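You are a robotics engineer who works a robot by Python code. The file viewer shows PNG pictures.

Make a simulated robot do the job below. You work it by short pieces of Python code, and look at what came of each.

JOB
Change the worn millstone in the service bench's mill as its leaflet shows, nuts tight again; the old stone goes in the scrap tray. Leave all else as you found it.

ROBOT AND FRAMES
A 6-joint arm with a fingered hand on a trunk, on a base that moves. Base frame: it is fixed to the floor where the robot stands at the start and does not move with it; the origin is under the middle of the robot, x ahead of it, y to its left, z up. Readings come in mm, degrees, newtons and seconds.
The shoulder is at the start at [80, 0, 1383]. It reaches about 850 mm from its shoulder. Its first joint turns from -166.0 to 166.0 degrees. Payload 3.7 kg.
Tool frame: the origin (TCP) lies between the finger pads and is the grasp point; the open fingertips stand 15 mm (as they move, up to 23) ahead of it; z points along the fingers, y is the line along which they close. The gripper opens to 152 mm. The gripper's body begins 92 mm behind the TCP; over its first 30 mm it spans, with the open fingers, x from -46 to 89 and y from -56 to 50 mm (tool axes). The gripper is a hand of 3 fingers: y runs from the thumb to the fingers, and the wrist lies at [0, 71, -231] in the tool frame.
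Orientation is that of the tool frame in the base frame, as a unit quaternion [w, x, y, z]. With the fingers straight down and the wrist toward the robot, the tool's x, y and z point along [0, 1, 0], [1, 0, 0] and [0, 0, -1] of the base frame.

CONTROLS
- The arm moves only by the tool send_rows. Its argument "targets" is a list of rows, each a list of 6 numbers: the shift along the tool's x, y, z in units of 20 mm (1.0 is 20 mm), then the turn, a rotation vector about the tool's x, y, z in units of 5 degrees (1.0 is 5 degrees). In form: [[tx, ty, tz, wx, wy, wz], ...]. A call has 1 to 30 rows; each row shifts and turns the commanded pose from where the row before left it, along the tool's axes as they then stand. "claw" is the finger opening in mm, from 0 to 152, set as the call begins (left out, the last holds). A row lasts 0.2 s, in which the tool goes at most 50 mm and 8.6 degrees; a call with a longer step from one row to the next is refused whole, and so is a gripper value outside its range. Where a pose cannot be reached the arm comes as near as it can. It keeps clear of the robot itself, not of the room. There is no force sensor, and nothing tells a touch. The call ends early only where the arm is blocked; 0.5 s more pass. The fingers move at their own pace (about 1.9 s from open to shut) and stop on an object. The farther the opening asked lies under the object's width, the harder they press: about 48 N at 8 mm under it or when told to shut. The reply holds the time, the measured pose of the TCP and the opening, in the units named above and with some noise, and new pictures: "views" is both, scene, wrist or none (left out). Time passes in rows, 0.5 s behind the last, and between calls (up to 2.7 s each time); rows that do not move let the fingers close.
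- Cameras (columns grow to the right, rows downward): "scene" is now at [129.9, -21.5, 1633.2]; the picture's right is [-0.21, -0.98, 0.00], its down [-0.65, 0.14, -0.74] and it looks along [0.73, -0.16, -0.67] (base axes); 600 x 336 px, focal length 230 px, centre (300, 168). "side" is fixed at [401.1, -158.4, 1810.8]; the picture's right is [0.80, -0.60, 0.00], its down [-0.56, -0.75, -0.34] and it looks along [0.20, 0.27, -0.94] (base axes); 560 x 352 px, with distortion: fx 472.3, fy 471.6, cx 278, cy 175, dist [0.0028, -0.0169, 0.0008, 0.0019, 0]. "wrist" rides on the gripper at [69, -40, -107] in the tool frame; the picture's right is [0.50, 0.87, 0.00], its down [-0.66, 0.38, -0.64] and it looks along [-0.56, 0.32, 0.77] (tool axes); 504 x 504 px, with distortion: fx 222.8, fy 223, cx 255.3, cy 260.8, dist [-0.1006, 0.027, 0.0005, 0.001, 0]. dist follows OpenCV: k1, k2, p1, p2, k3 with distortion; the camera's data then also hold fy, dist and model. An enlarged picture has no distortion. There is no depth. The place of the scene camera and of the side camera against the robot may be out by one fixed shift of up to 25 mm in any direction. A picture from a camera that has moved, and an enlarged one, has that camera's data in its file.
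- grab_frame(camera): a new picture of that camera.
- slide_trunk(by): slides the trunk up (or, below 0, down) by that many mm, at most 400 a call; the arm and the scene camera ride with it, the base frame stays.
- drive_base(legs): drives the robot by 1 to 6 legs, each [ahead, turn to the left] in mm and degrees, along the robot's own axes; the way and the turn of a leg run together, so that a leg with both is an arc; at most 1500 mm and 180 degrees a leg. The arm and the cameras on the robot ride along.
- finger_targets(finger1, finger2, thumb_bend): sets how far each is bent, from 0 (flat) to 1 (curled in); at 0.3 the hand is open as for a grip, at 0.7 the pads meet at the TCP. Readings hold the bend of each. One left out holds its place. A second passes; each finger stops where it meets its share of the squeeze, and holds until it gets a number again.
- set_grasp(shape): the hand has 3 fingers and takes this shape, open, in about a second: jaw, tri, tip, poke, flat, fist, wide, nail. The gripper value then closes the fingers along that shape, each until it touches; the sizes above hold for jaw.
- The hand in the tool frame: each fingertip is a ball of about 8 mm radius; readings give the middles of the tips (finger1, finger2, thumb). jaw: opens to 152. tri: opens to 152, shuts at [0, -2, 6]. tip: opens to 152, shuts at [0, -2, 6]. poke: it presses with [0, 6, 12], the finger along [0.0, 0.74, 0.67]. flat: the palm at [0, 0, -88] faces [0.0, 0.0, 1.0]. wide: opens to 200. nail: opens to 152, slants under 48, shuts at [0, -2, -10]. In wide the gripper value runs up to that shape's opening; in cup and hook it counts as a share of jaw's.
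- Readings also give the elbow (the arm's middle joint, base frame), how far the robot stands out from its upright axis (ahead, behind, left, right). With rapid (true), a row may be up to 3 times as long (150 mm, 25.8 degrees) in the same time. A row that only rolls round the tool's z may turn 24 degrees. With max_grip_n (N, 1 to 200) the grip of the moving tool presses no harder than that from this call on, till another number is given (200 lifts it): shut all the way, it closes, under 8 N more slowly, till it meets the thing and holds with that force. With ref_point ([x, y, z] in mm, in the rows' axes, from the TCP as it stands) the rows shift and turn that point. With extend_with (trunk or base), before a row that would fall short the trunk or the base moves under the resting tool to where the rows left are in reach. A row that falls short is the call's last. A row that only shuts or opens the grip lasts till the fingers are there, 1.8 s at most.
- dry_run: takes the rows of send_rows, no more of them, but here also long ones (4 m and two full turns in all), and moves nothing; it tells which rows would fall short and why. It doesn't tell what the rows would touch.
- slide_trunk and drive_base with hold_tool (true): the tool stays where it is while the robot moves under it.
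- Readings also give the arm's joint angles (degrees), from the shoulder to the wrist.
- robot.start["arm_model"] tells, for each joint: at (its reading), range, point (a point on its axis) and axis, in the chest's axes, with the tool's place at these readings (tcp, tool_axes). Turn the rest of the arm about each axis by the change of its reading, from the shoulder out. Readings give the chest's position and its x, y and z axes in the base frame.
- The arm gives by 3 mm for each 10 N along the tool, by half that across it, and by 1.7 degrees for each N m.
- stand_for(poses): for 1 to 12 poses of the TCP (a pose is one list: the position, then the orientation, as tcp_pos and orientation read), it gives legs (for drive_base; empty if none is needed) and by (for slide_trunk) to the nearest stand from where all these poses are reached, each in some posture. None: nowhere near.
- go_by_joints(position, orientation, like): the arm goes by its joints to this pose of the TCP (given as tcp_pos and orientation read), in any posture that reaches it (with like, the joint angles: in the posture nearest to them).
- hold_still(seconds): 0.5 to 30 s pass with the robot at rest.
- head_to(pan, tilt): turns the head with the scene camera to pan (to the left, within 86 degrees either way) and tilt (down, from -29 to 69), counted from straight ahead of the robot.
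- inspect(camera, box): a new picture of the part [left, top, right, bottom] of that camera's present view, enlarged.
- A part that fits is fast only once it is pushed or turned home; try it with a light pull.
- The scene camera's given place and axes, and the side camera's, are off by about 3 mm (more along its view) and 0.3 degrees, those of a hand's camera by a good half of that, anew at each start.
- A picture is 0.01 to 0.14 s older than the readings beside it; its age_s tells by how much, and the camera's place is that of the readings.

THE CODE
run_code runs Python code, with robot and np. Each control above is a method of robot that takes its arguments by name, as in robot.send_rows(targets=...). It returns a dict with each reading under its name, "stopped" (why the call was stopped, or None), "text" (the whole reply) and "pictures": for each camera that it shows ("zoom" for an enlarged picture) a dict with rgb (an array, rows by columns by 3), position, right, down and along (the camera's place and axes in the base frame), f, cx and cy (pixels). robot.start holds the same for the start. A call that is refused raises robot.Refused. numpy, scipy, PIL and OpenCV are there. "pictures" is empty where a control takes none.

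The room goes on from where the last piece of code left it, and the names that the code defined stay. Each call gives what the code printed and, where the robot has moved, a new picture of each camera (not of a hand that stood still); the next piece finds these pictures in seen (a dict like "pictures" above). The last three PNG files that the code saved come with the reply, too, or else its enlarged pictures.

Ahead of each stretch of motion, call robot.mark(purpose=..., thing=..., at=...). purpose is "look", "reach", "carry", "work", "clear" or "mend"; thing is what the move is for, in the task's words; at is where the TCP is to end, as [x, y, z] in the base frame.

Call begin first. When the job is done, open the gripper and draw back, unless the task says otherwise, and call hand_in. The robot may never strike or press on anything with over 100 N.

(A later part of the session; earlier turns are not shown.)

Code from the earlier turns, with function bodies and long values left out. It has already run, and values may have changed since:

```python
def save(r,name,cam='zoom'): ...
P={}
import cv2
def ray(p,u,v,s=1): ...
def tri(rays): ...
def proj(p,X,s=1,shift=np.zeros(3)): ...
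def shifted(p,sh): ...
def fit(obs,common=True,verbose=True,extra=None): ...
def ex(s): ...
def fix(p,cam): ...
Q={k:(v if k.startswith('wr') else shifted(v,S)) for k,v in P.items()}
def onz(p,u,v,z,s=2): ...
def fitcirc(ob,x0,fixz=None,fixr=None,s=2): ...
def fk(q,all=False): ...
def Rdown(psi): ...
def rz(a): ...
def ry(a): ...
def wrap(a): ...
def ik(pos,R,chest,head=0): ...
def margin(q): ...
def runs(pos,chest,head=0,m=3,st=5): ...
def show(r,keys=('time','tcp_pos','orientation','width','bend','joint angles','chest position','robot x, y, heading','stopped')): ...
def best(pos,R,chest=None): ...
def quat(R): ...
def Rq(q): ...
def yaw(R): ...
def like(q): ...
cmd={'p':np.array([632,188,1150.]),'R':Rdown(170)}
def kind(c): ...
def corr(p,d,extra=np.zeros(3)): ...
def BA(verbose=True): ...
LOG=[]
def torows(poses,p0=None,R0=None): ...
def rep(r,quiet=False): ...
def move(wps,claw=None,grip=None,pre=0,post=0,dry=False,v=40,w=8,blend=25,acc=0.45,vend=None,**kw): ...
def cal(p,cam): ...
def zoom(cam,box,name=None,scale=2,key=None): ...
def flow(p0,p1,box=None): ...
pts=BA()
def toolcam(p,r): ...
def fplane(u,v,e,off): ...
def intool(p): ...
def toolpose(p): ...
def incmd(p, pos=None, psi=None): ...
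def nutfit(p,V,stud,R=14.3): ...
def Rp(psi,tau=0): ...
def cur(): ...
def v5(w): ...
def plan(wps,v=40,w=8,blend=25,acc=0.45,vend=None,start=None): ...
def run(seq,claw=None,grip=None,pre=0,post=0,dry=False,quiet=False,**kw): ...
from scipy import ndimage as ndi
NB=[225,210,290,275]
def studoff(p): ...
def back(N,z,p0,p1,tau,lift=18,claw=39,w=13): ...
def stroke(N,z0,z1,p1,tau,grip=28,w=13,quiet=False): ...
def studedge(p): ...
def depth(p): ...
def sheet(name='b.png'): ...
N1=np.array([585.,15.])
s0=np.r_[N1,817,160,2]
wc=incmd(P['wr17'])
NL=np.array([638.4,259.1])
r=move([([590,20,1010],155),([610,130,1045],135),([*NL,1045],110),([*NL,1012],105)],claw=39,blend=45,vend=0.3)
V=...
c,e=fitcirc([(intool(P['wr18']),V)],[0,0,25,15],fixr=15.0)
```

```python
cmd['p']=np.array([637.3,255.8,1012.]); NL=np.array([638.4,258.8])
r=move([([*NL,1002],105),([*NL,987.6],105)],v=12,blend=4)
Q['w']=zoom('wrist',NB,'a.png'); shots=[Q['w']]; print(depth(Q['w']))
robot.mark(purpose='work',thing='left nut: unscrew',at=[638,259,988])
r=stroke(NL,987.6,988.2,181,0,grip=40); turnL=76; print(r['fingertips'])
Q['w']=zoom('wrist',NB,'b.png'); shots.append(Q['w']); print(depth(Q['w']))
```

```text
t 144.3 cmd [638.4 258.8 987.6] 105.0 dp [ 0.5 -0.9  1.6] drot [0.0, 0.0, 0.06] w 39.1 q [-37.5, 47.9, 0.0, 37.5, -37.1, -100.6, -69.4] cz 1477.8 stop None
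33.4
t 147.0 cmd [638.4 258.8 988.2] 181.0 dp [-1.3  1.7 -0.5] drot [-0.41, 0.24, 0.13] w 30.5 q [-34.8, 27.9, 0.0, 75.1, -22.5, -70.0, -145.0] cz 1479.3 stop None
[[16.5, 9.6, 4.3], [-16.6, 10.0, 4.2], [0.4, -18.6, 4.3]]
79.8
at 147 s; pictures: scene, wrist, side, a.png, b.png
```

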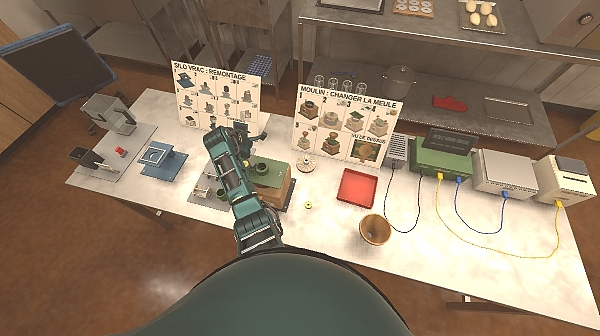

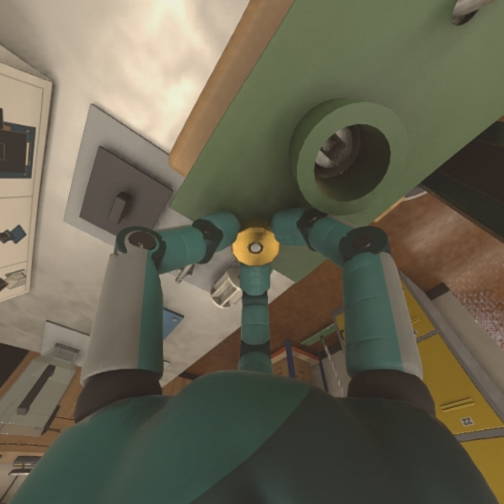

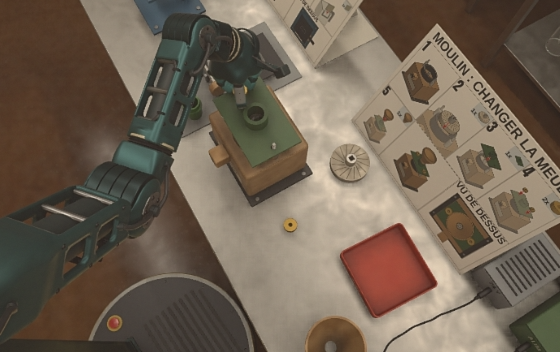

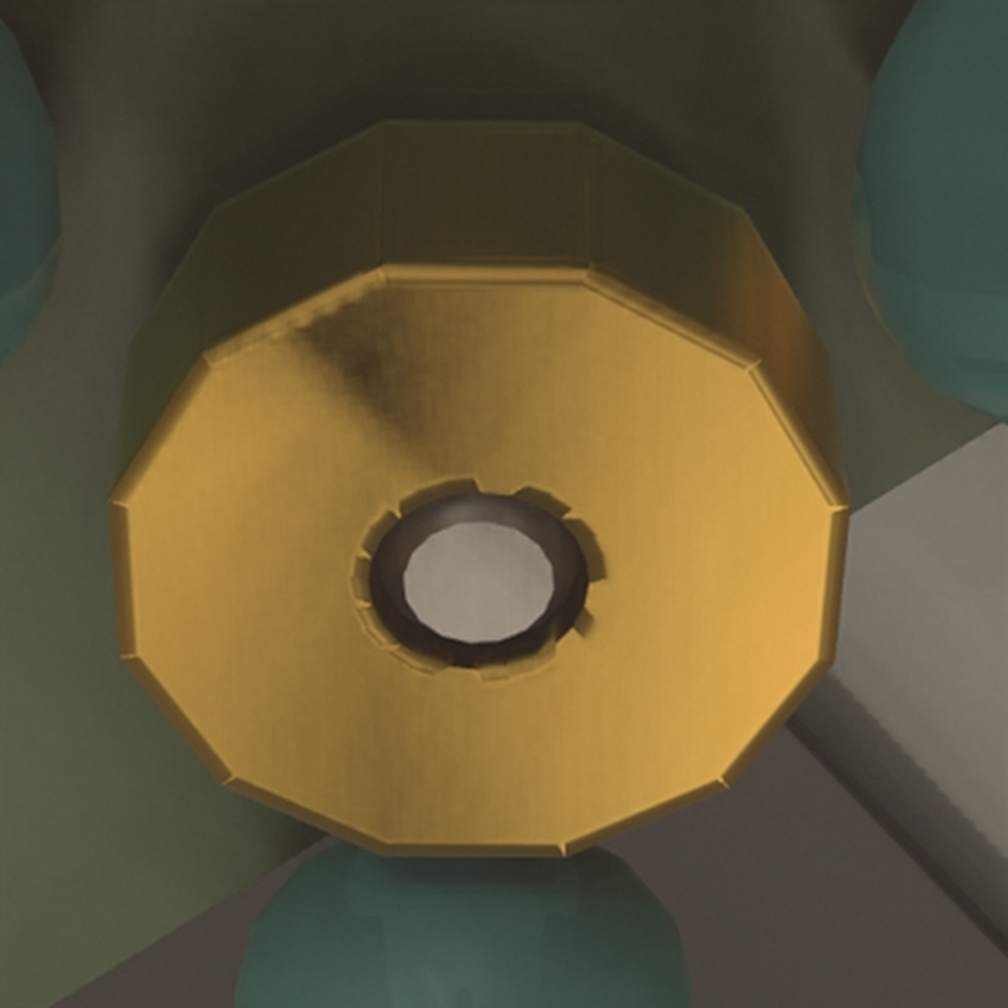

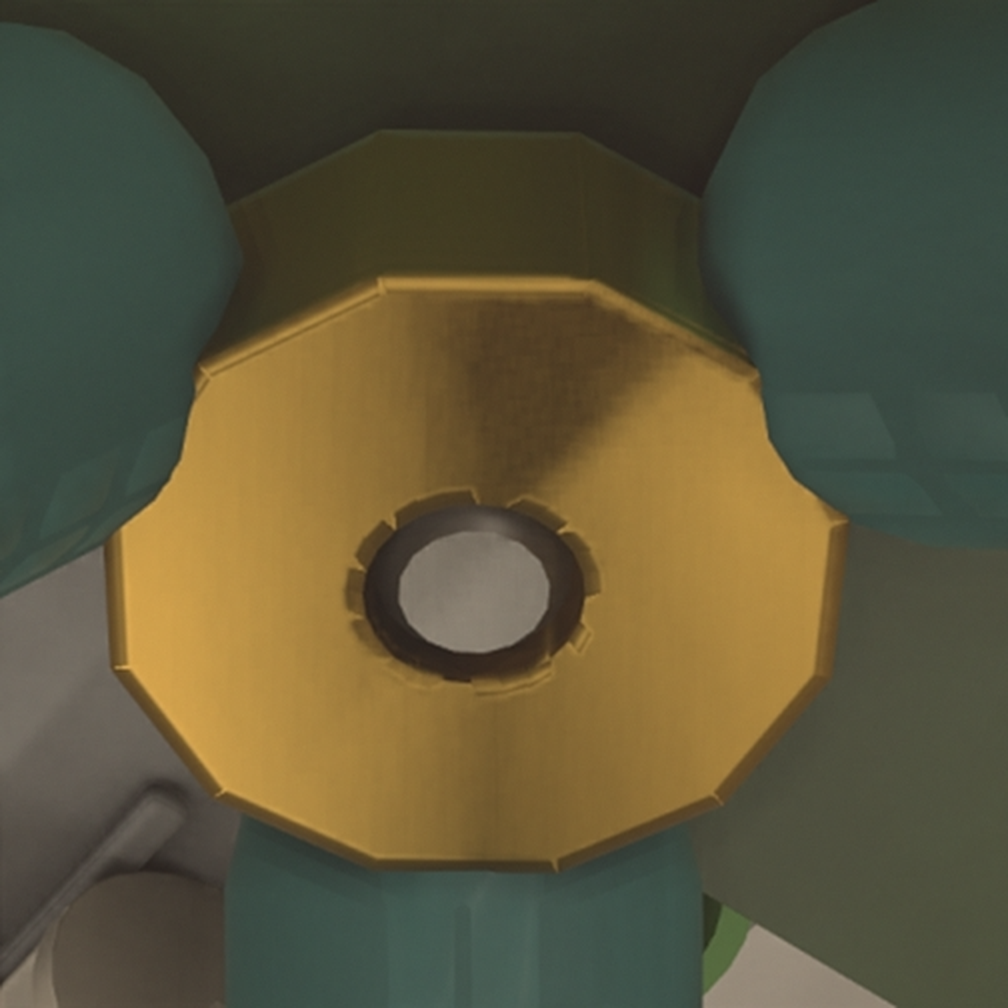

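```python
def depth2(p):
    im=cv2.GaussianBlur(p['rgb'],(3,3),0); hsv=cv2.cvtColor(im,cv2.COLOR_RGB2HSV).astype(float)
    gold=(hsv[...,0]>14)&(hsv[...,0]<30)&(hsv[...,1]>120)&(hsv[...,2]>105)
    lab,n=ndi.label(gold); g=lab==(np.argmax(np.bincount(lab.ravel())[1:])+1)
    H=cv2.convexHull(np.argwhere(g)[:,::-1].astype(np.int32)); F=np.zeros(g.shape,np.uint8); cv2.fillConvexPoly(F,H,1)
    cy,cx=ndi.center_of_mass(F); yy,xx=np.mgrid[:g.shape[0],:g.shape[1]]
    st=ndi.binary_opening((np.hypot(xx-cx,yy-cy)<70)&(hsv[...,1]<85)&(hsv[...,2]>80),iterations=2)
    if st.sum()<20: return np.nan
    c0=int(round(ndi.center_of_mass(st)[1]))
    bot=np.mean([np.max(np.nonzero(st[:,c])[0]) for c in range(c0-5,c0+6) if st[:,c].any()])
    return float(round(bot-cy,1))
print([depth2(p) for p in shots])
def backL(z,p1,claw=39):
    return run(plan([([*NL,z],p1,0)],w=16,acc=0.5),claw=claw,pre=1,rapid=True,quiet=True)
last=depth2(shots[-1])
for i in range(4):
    z=987.8+turnL/360*1.5
    r=backL(z,105); rep(r)
    r=stroke(NL,z,z+0.8,181,0,w=15); turnL+=76
    p=zoom('wrist',NB); shots.append(p); d=depth2(p); print(turnL,d)
sheet('c.png')
```

```text
[41.6, 40.4]
t 149.6 cmd [638.4 258.8 988.1] 105.0 dp [-0.1  1.   1.1] drot [-0.01, 0.11, -0.18] w 38.8 q [-37.5, 48.3, 0.0, 36.7, -36.9, -100.4, -69.1] cz 1479.3 stop None
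t 151.9 cmd [638.4 258.8 988.9] 181.0 dp [-0.7  0.7 -0.7] drot [-0.16, -0.0, 0.3] w 29.0 q [-34.8, 27.4, 0.0, 76.1, -22.3, -70.1, -145.1] cz 1479.3 stop None
152 38.6
t 154.5 cmd [638.4 258.8 988.4] 105.0 dp [0.5 1.5 0.4] drot [0.11, 0.01, -0.07] w 39.7 q [-37.6, 47.9, 0.0, 37.4, -37.0, -100.6, -69.2] cz 1479.2 stop None
t 157.4 cmd [638.4 258.8 989.2] 181.0 dp [-0.7  1.2  0.2] drot [-0.24, 0.08, -0.19] w 26.0 q [-34.8, 27.9, 0.0, 75.5, -22.5, -70.4, -144.8] cz 1479.3 stop None
228 36.4
t 160.1 cmd [638.4 258.8 988.8] 105.0 dp [-0.4 -0.5  1.2] drot [-0.03, 0.23, -0.07] w 39.3 q [-37.5, 48.6, 0.0, 36.2, -37.0, -100.4, -69.1] cz 1479.2 stop None
t 162.9 cmd [638.4 258.8 989.5] 181.0 dp [ 0.8  2.1 -0.6] drot [-0.16, 0.16, 0.3] w 24.4 q [-34.8, 27.8, 0.0, 75.7, -22.3, -70.3, -145.1] cz 1479.3 stop None
304 34.6
t 165.9 cmd [638.4 258.8 989.1] 105.0 dp [-0.5 -0.2  1.2] drot [-0.23, -0.03, -0.18] w 38.6 q [-37.6, 48.1, 0.0, 37.3, -37.3, -100.9, -69.5] cz 1479.3 stop None
t 169.2 cmd [638.4 258.8 989.9] 181.0 dp [ 1.   0.1 -0.1] drot [-0.08, 0.08, -0.03] w 23.4 q [-34.7, 27.7, 0.0, 76.1, -22.4, -70.6, -145.0] cz 1479.3 stop None
380 31.8
at 169 s; pictures: scene, wrist, side, c.png
```

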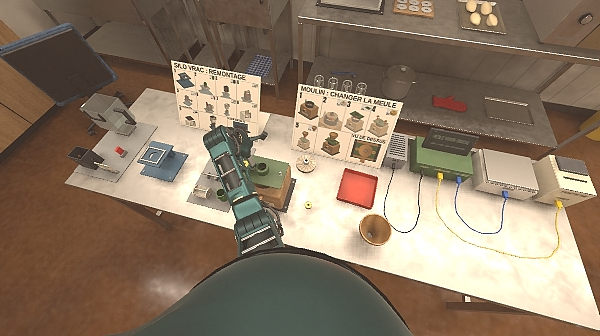

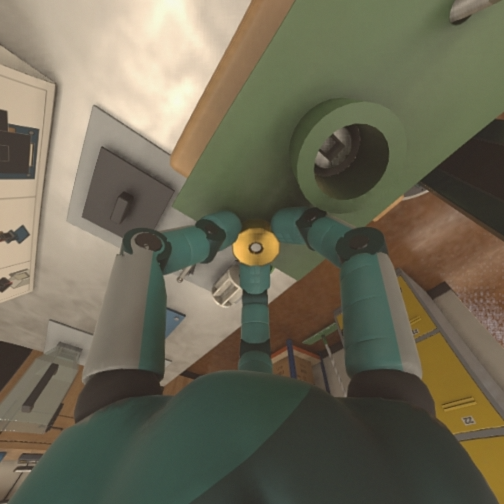

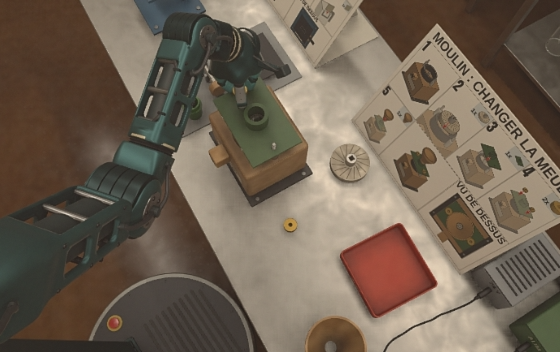

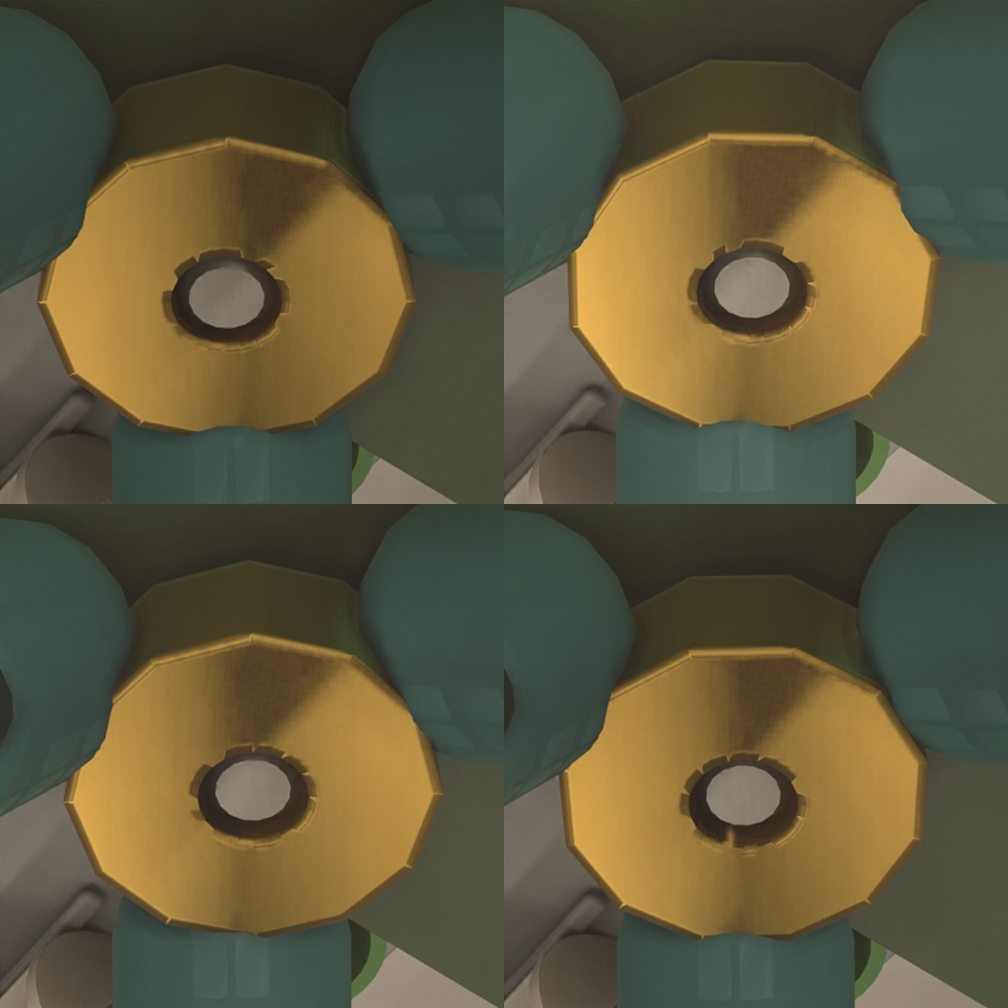

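```python
hist=[depth2(p) for p in shots]
for i in range(17):
    z=987.6+turnL/360*1.5
    pull=3.2 if turnL+76>1400 else 0.8
    r=backL(z,105)
    r=stroke(NL,z,z+pull,181,0,w=15,quiet=True); turnL+=76
    p=zoom('wrist',NB); shots.append(p); d=depth2(p); hist.append(d); print(turnL,d,LOG[-1][3],r['width'])
    if not (hist[-2]-7<d and d<hist[-3]-1.5): break
sheet('b.png')
```

```text
456 30.4 [ 0.   1.3 -0.9] 25.1
532 28.4 [-0.1  1.5  0. ] 25.7
608 26.6 [ 0.1  0.6 -0.6] 24.2
684 25.6 [ 0.9  1.9 -0.9] 28.5
760 22.5 [-0.7  0.6 -1.2] 29.1
836 20.5 [-0.7  0.1 -1.3] 26.1
912 17.2 [ 0.9 -1.1  1.5] 23.6
988 16.6 [ 0.4  1.1 -0.5] 25.0
1064 14.8 [-1.7  0.3 -0. ] 25.1
1140 13.4 [-0.6  1.5 -0.7] 25.8
1216 10.7 [-0.7  2.5 -1.4] 28.0
1292 8.5 [-1.2  0.2  0.2] 25.6
1368 5.1 [ 0.9 -1.3  0.1] 25.7
1444 3.4 [ 0.3  1.8 -2. ] 25.0
1520 nan [0.5 2.1 1.5] 28.8
at 253 s; pictures: scene, wrist, side, b.png
```

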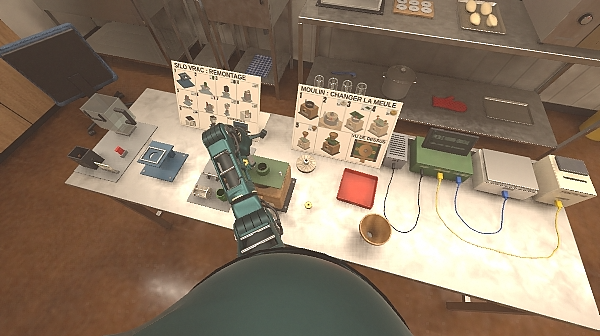

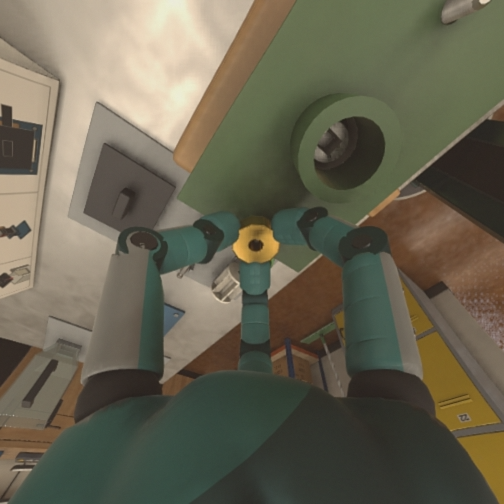

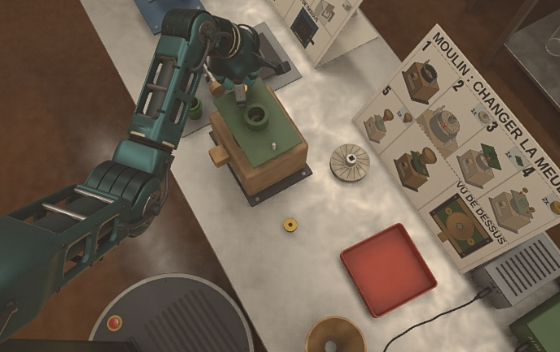

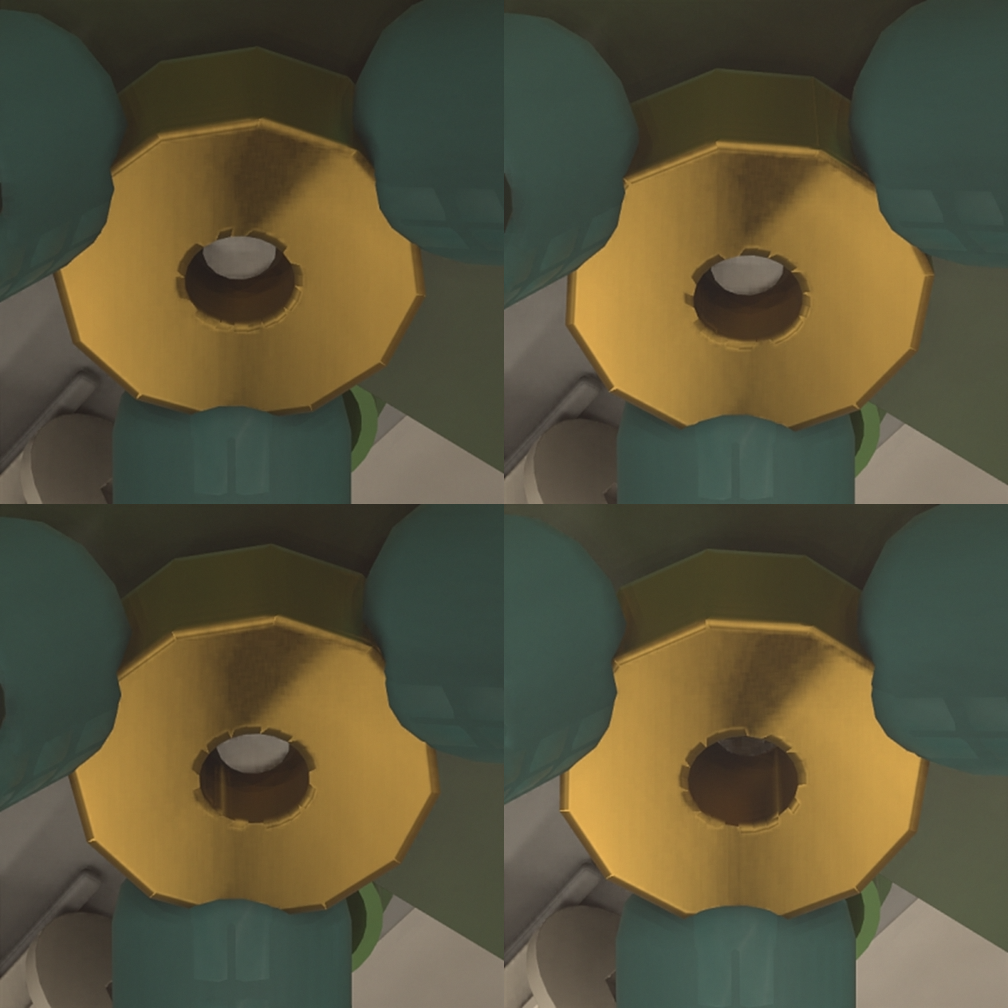

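```python
V=np.array([(707,619),(800,626),(914,831),(862,892),(609,877),(561,811),(618,661)])-504
print(fitcirc([(intool(shots[-1]),V)],[0,0,2,15],fixr=15.0,s=1), r['fingertips'])
V=[(382,294),(592,262),(901,610),(816,750),(668,839),(320,820),(200,711)]
print(fitcirc([(intool(P['wr15']),V)],[0,0,2,15],fixr=15.0))
```

```text
(array([ 0.9, -0.4,  1.7, 15. ]), np.float64(0.14345848812977002)) [[18.7, 10.1, 4.1], [-15.9, 9.3, 3.6], [-0.1, -19.0, 4.8]]
(array([ 0.7,  2. ,  1.7, 15. ]), np.float64(0.14351068736059727))
at 253 s; pictures: none, as the robot has not moved
```

```python
N2=np.array([577.,-57.])
robot.mark(purpose='carry',thing='left nut',at=[577,-57,816])
seq=plan([([*NL,1014],181,0)],v=8,vend=1)
seq+=plan([([*NL,1045],180),([600,40,1040],162),([*N2,940],150),([*N2,823],150)],start=seq[-1],v=42,blend=35,vend=0.25)
r=run(seq)
dz=816.0-r['tcp_pos'][2]
r=move([([*N2,823+dz-0.7],150)],v=4)
Q['w']=zoom('wrist',NB,'a.png')
```

```text
t 257.1 cmd [577. -57. 823.] 150.0 dp [1.3 0.1 3.5] drot [-0.07, 0.35, 0.26] w 28.9 q [4.0, 6.3, 0.0, 72.4, -23.7, -44.5, -142.4] cz 1478.0 stop None
t 258.6 cmd [577.  -57.  811.8] 150.0 dp [ 1.9 -0.5  4.3] drot [-0.17, 0.3, 0.26] w 28.9 q [4.0, 7.1, 0.0, 68.8, -25.0, -41.9, -140.6] cz 1477.8 stop None
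at 259 s; pictures: scene, wrist, side, a.png
```

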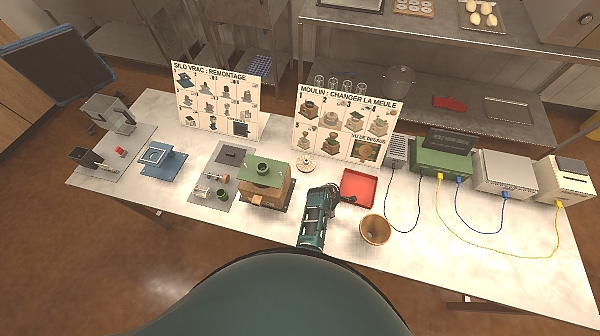

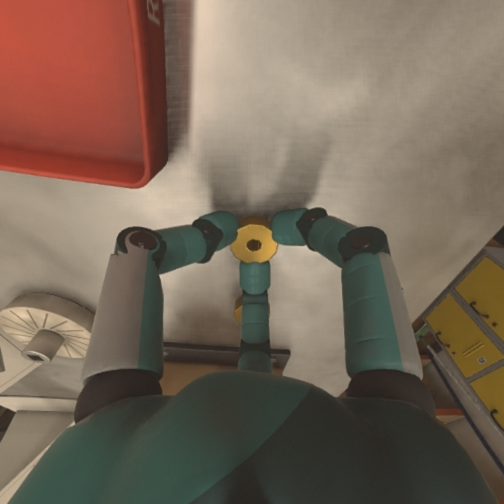

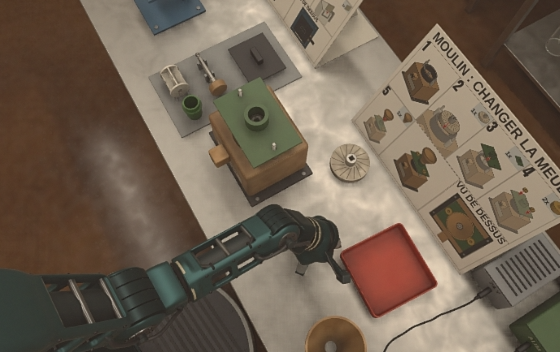

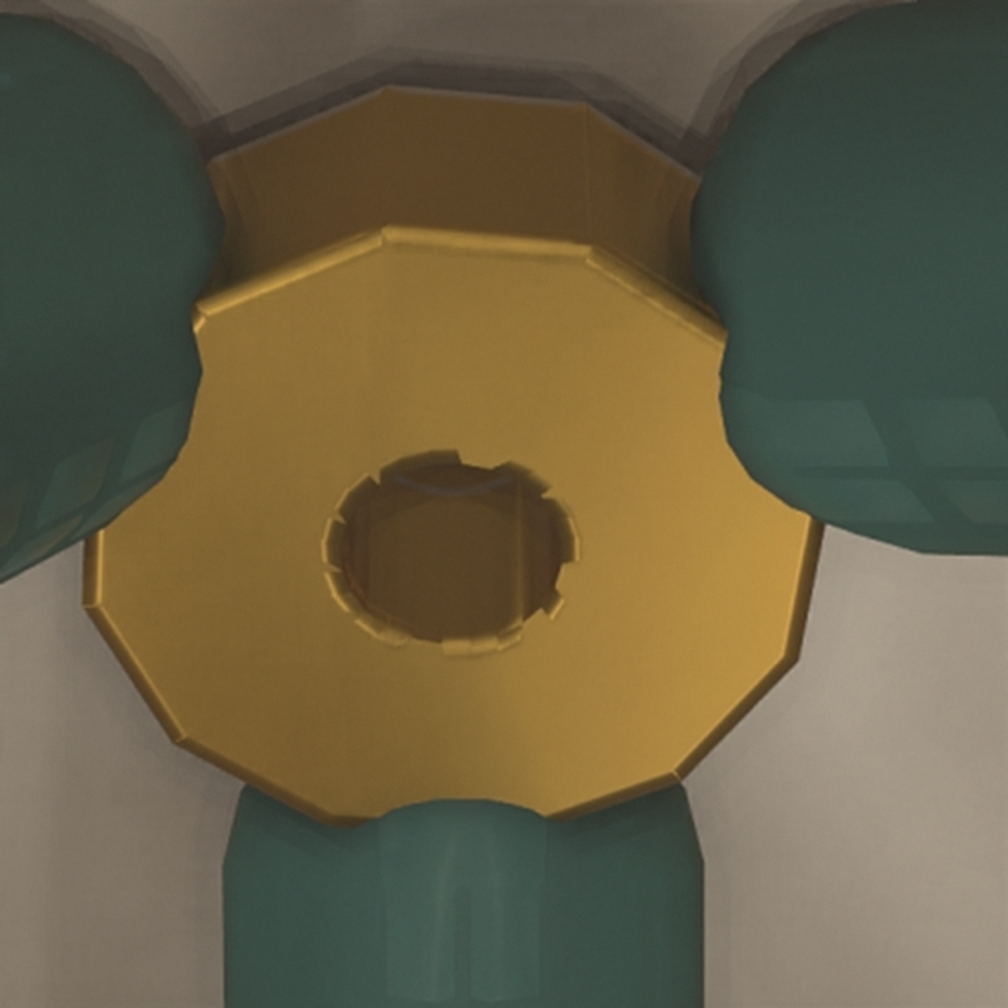

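```python
print(robot.dry_run(targets=[[0,0,0,0,0,0]])['text'], r['fingertips'])
cmd['p']=cmd['p']+np.array([1.5,0,3.5])
robot.mark(purpose='clear',thing='left nut',at=[578,-57,850])
s0=cur()+[0,0,1,0,0]
r=run([s0,s0]+plan([([*s0[:2],846],150,0)],v=20,start=s0),claw=42)
Q['w']=zoom('wrist',[205,170,305,270],'a.png',key='wr19'); P['wr19cmd']=cur()
Q['sd20']=zoom('side',[205,70,315,175],'b.png',key='sd20'); Q['sc20']=zoom('scene',[228,148,300,195],'c.png',key='sc20')
```

```text
every row is in reach
fingertips at the last pose, as now bent (base frame): [[561.0, -67.0, 810.0], [578.0, -40.0, 810.0], [594.0, -67.0, 809.0]] [[17.6, 9.4, 4.1], [-14.7, 8.6, 4.0], [-0.1, -19.0, 4.8]]
t 260.0 cmd [578.5 -57.  846. ] 150.0 dp [ 0.  -1.4 -3.5] drot [-0.07, 0.35, 0.26] w 42.3 q [4.0, 5.4, 0.0, 77.4, -22.1, -48.3, -144.7] cz 1477.8 stop None
at 260 s; pictures: scene, wrist, side, a.png, b.png, c.png
```

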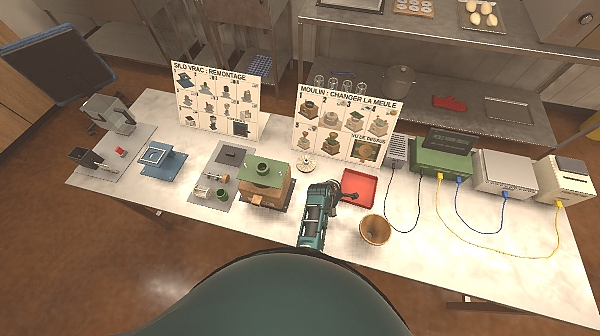

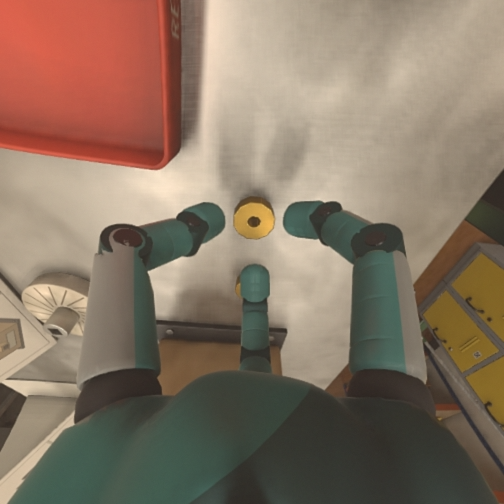

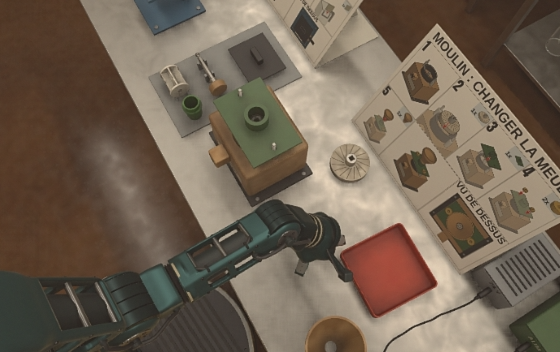

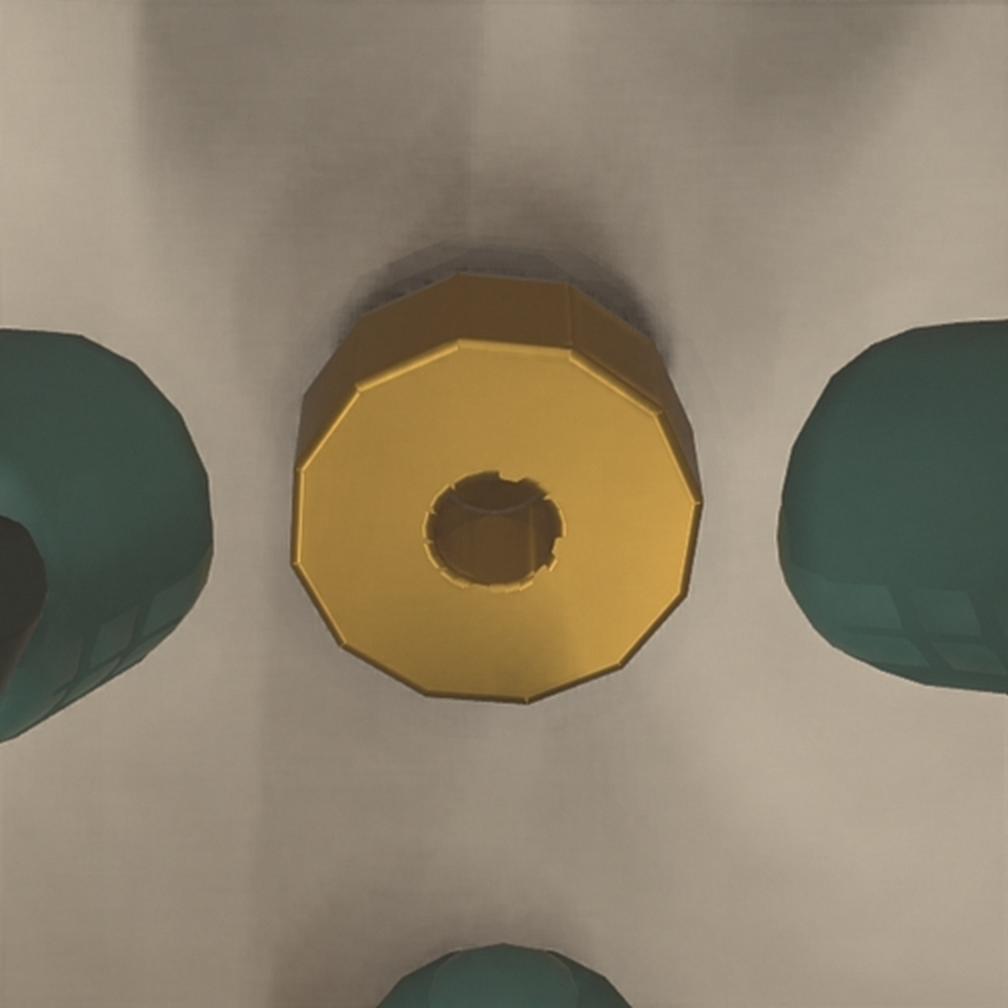

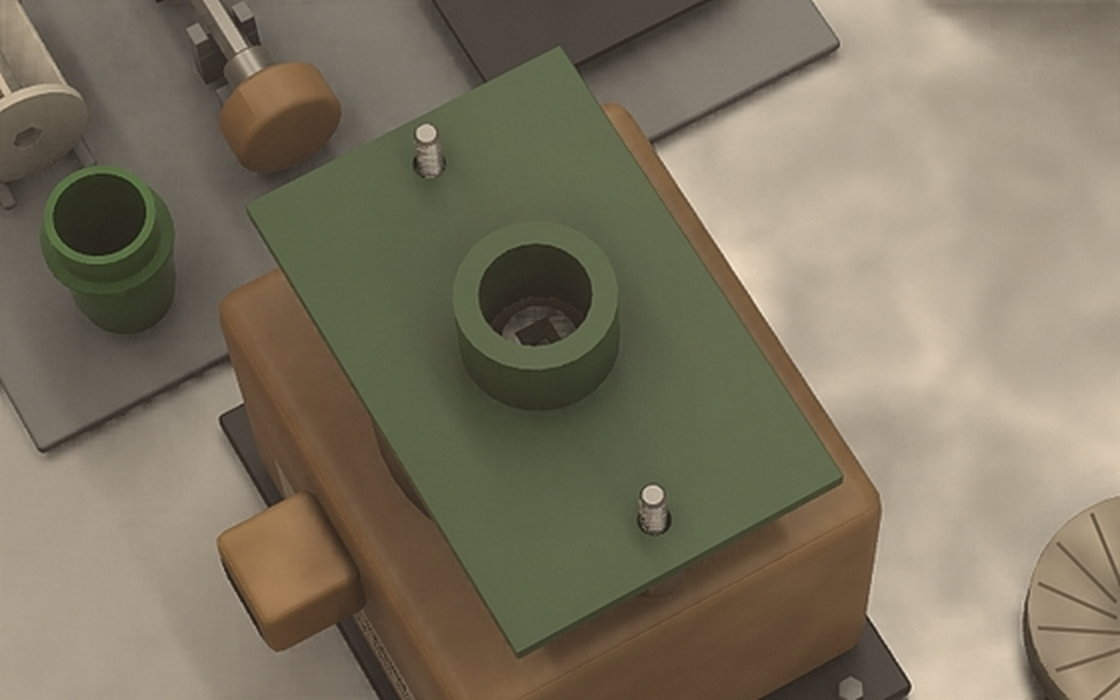

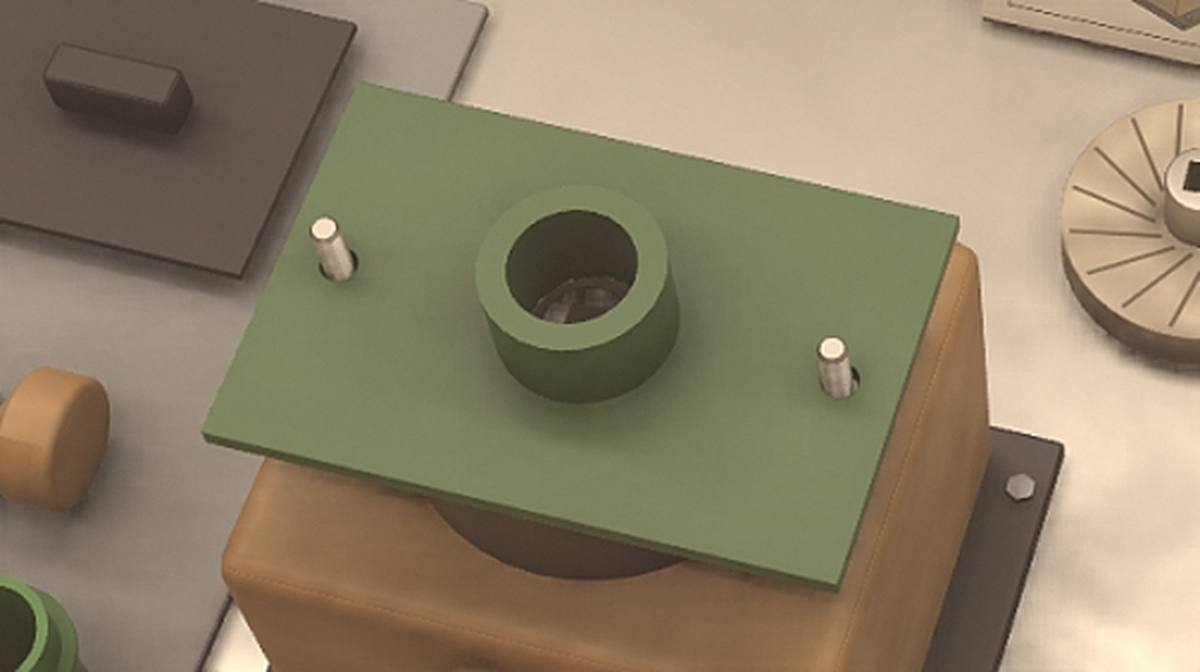

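```python
cmd['p']=np.array([577.8,-57.7,842.5]); P['wr19cmd']=cur()
V=[(460,339),(572,347),(660,411),(703,503),(688,596),(623,667),(527,703),(425,697),(342,647),(292,564),(296,469),(356,387)]
N2c=fitcirc([(incmd(P['wr19']),V)],[577,-57,815,15],fixr=15.0); print(N2c,fitcirc([(Q['w'],V)],[577,-57,815,15],fixr=15.0)); N2c=N2c[0]
print('collar',fitcirc([(Q['sd20'],[(453,297),(536,221),(618,293),(537,369)]),(Q['sc20'],[(476,273),(575,184),(668,258),(572,349)])],[631,191,1000,24]))
PC=np.array([630.4,190.4])
robot.mark(purpose='reach',thing='top plate of the mill',at=[630,190,991])
r=move([([580,-45,960],150),([600,50,1045],146),([*PC,1045],143),([*PC,1022],143)],claw=66,blend=45,vend=0.3)
Q['w']=zoom('wrist',[150,20,360,310],'a.png',key='wr21')
wc=incmd(P['wr21']); print(proj(wc,pts['studR'],2),proj(Q['w'],pts['studR'],2),toolpose(P['wr21'])[0])
```

```text
(array([578.9, -59.3, 813.2,  15. ]), np.float64(0.10739548695961268)) (array([579.9, -58.9, 814.2,  15. ]), np.float64(0.1004839783539378))
collar (array([630.4, 190.6, 999.5,  24. ]), np.float64(0.10175046261007459))
t 262.9 cmd [ 630.4  190.4 1022. ] 143.0 dp [-0.5  0.8  2.1] drot [0.1, 0.31, 0.08] w 65.1 q [-31.6, 27.3, 0.0, 84.2, -36.7, -93.7, -119.9] cz 1477.9 stop None
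[501.3 366.7] [504.  362.9] [ 630.8  190.6 1023.6]
at 263 s; pictures: scene, wrist, side, a.png
```

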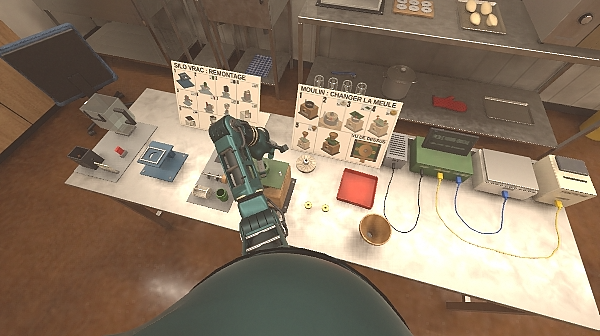

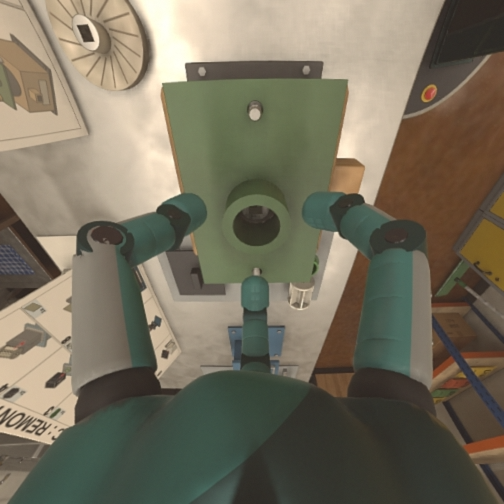

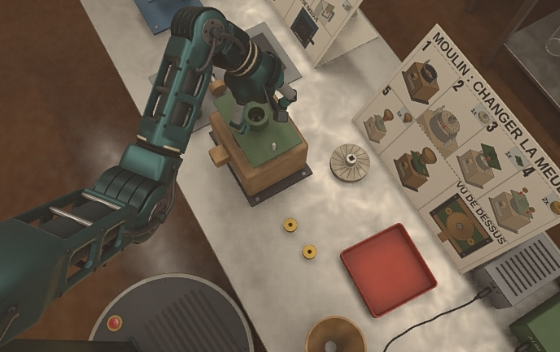

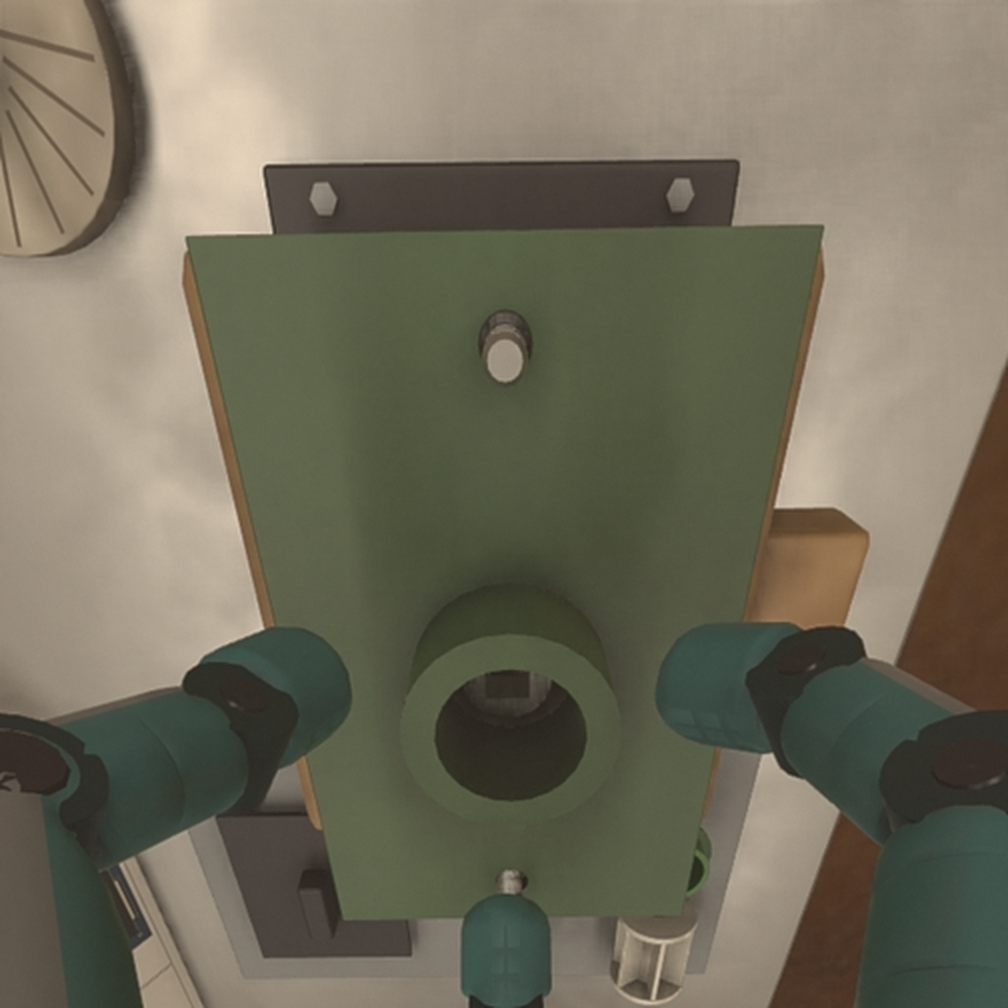

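```python
c,e=fitcirc([(intool(P['wr21']),[(402,728),(511,634),(621,725),(512,824)])],[0,0,23,24],fixr=24); print(c,cmd['R']@c[:3])
off=(cmd['R']@c[:3])[:2]; PC=PC+np.clip(off,-1.5,1.5)*0.7; print(PC)
r=move([([*PC,991],143)],v=14)
r=run([],claw=36,grip=36,pre=1); print(r['fingertips'])
PB=[150,20,360,310]
Q['w']=zoom('wrist',PB,'a.png',key='wr22'); Q['w2']=zoom('wrist',[225,75,285,135],'b.png',key='wr23'); Q['s']=zoom('side',[205,70,315,175],'c.png',key='sd22'); PLseat=cur()
```

```text
[ 0.2  0.8 26.1 24. ] [ -0.7   0.3 -26.1]
[629.9 190.6]
t 264.0 cmd [629.9 190.6 991. ] 143.0 dp [0.  0.6 0.7] drot [0.1, 0.31, 0.08] w 65.1 q [-31.7, 26.4, 0.0, 79.0, -36.6, -88.8, -116.2] cz 1477.9 stop None
t 265.2 cmd [629.9 190.6 991. ] 143.0 dp [2.1 1.9 0.1] drot [0.1, 0.31, -0.02] w 45.5 q [-31.7, 26.3, 0.0, 78.9, -36.7, -88.8, -115.9] cz 1477.7 stop None
[[27.6, 15.2, 4.9], [-23.0, 13.0, 4.5], [0.1, -28.7, 5.6]]
at 265 s; pictures: scene, wrist, side, a.png, b.png, c.png
```

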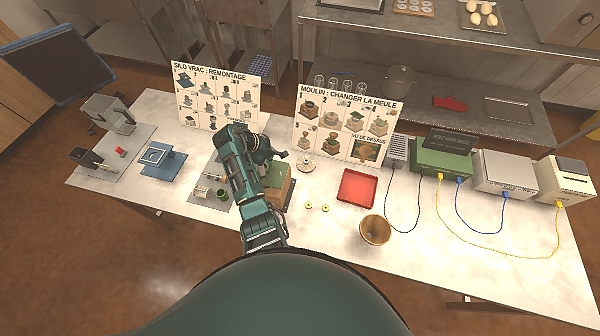

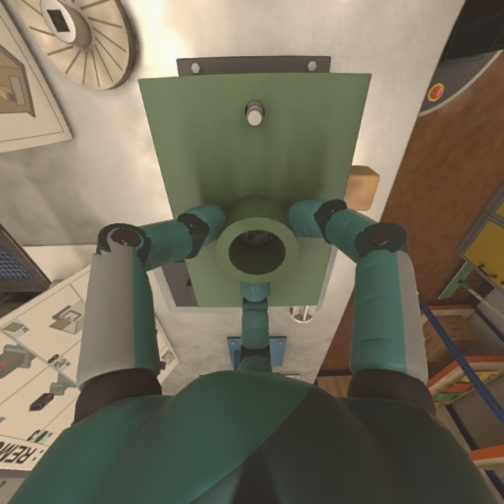

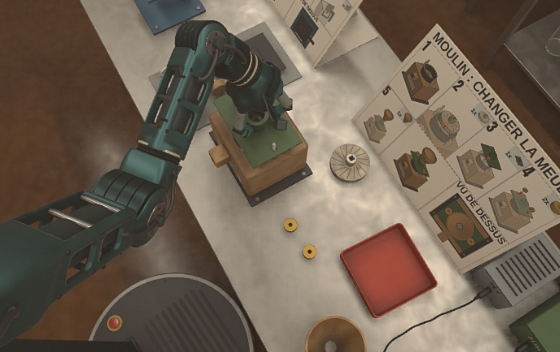

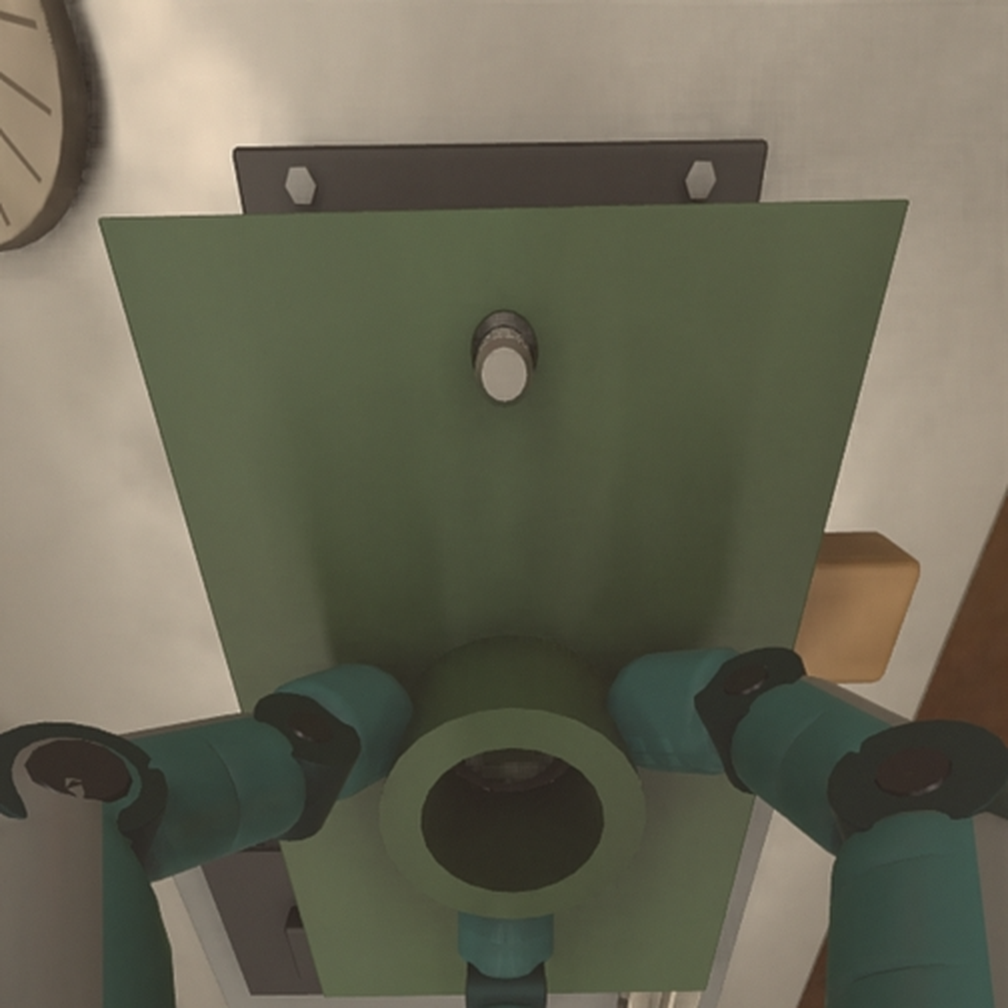

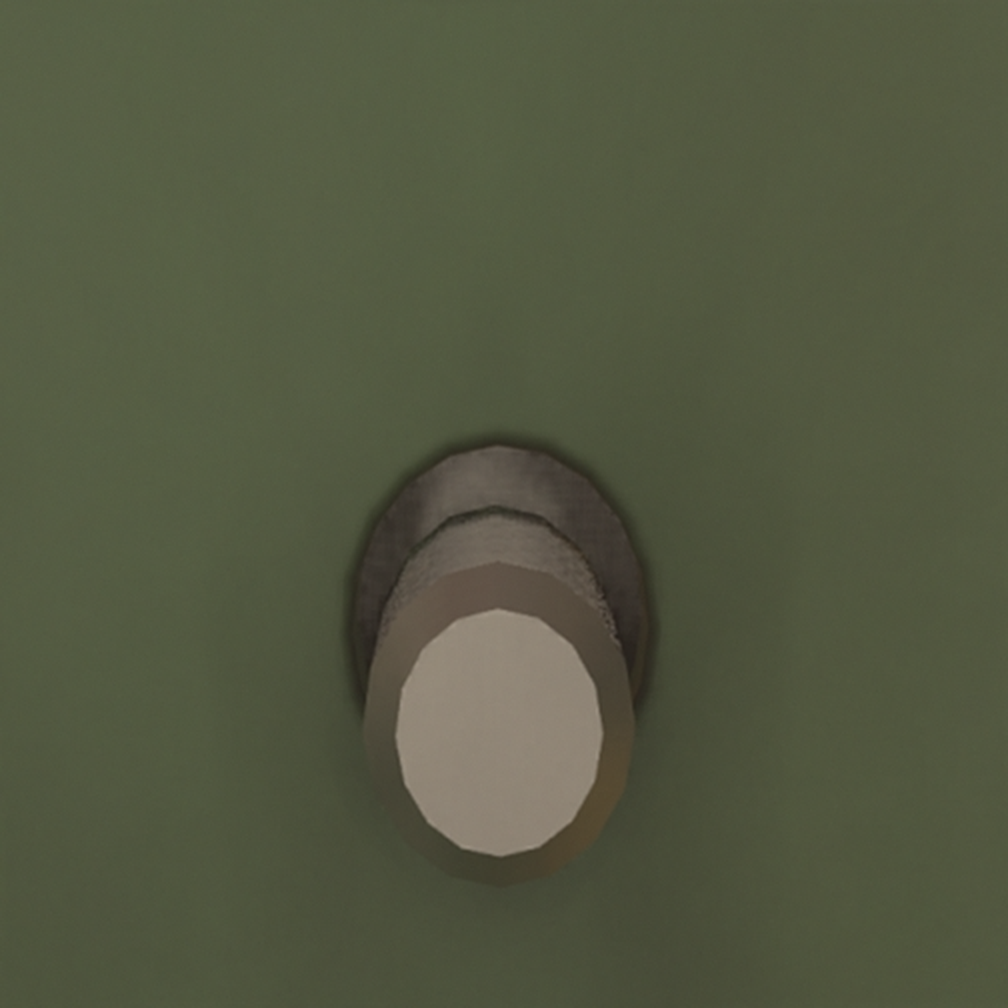

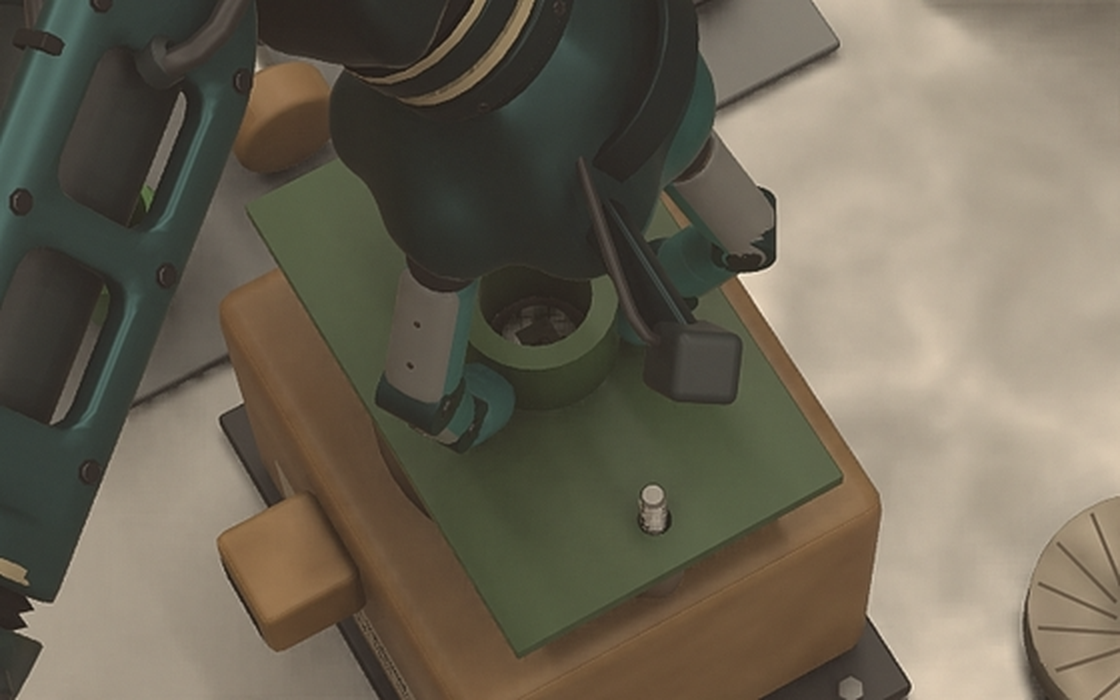

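```python
robot.mark(purpose='carry',thing='top plate of the mill',at=[485,-30,840])
PC2=PC+[1.3,1.0]
r=move([([*PC2,994],143),([*PC2,1018],143)],v=7,blend=2); print(r['fingertips'])
Q['w']=zoom('wrist',PB,'a.png',key='wr24'); Q['w2']=zoom('wrist',[225,75,285,135],'b.png',key='wr25'); Q['s']=zoom('side',[205,70,315,175],'c.png',key='sd24'); PLup=cur()
```

```text
t 267.6 cmd [ 631.2  191.6 1018. ] 143.0 dp [0.  0.9 2.1] drot [0.1, 0.31, 0.08] w 45.5 q [-31.7, 27.3, 0.0, 83.5, -36.7, -93.1, -119.4] cz 1477.8 stop None
[[27.6, 15.2, 4.9], [-21.2, 12.7, 3.8], [0.1, -28.7, 5.6]]
at 268 s; pictures: scene, wrist, side, a.png, b.png, c.png
```

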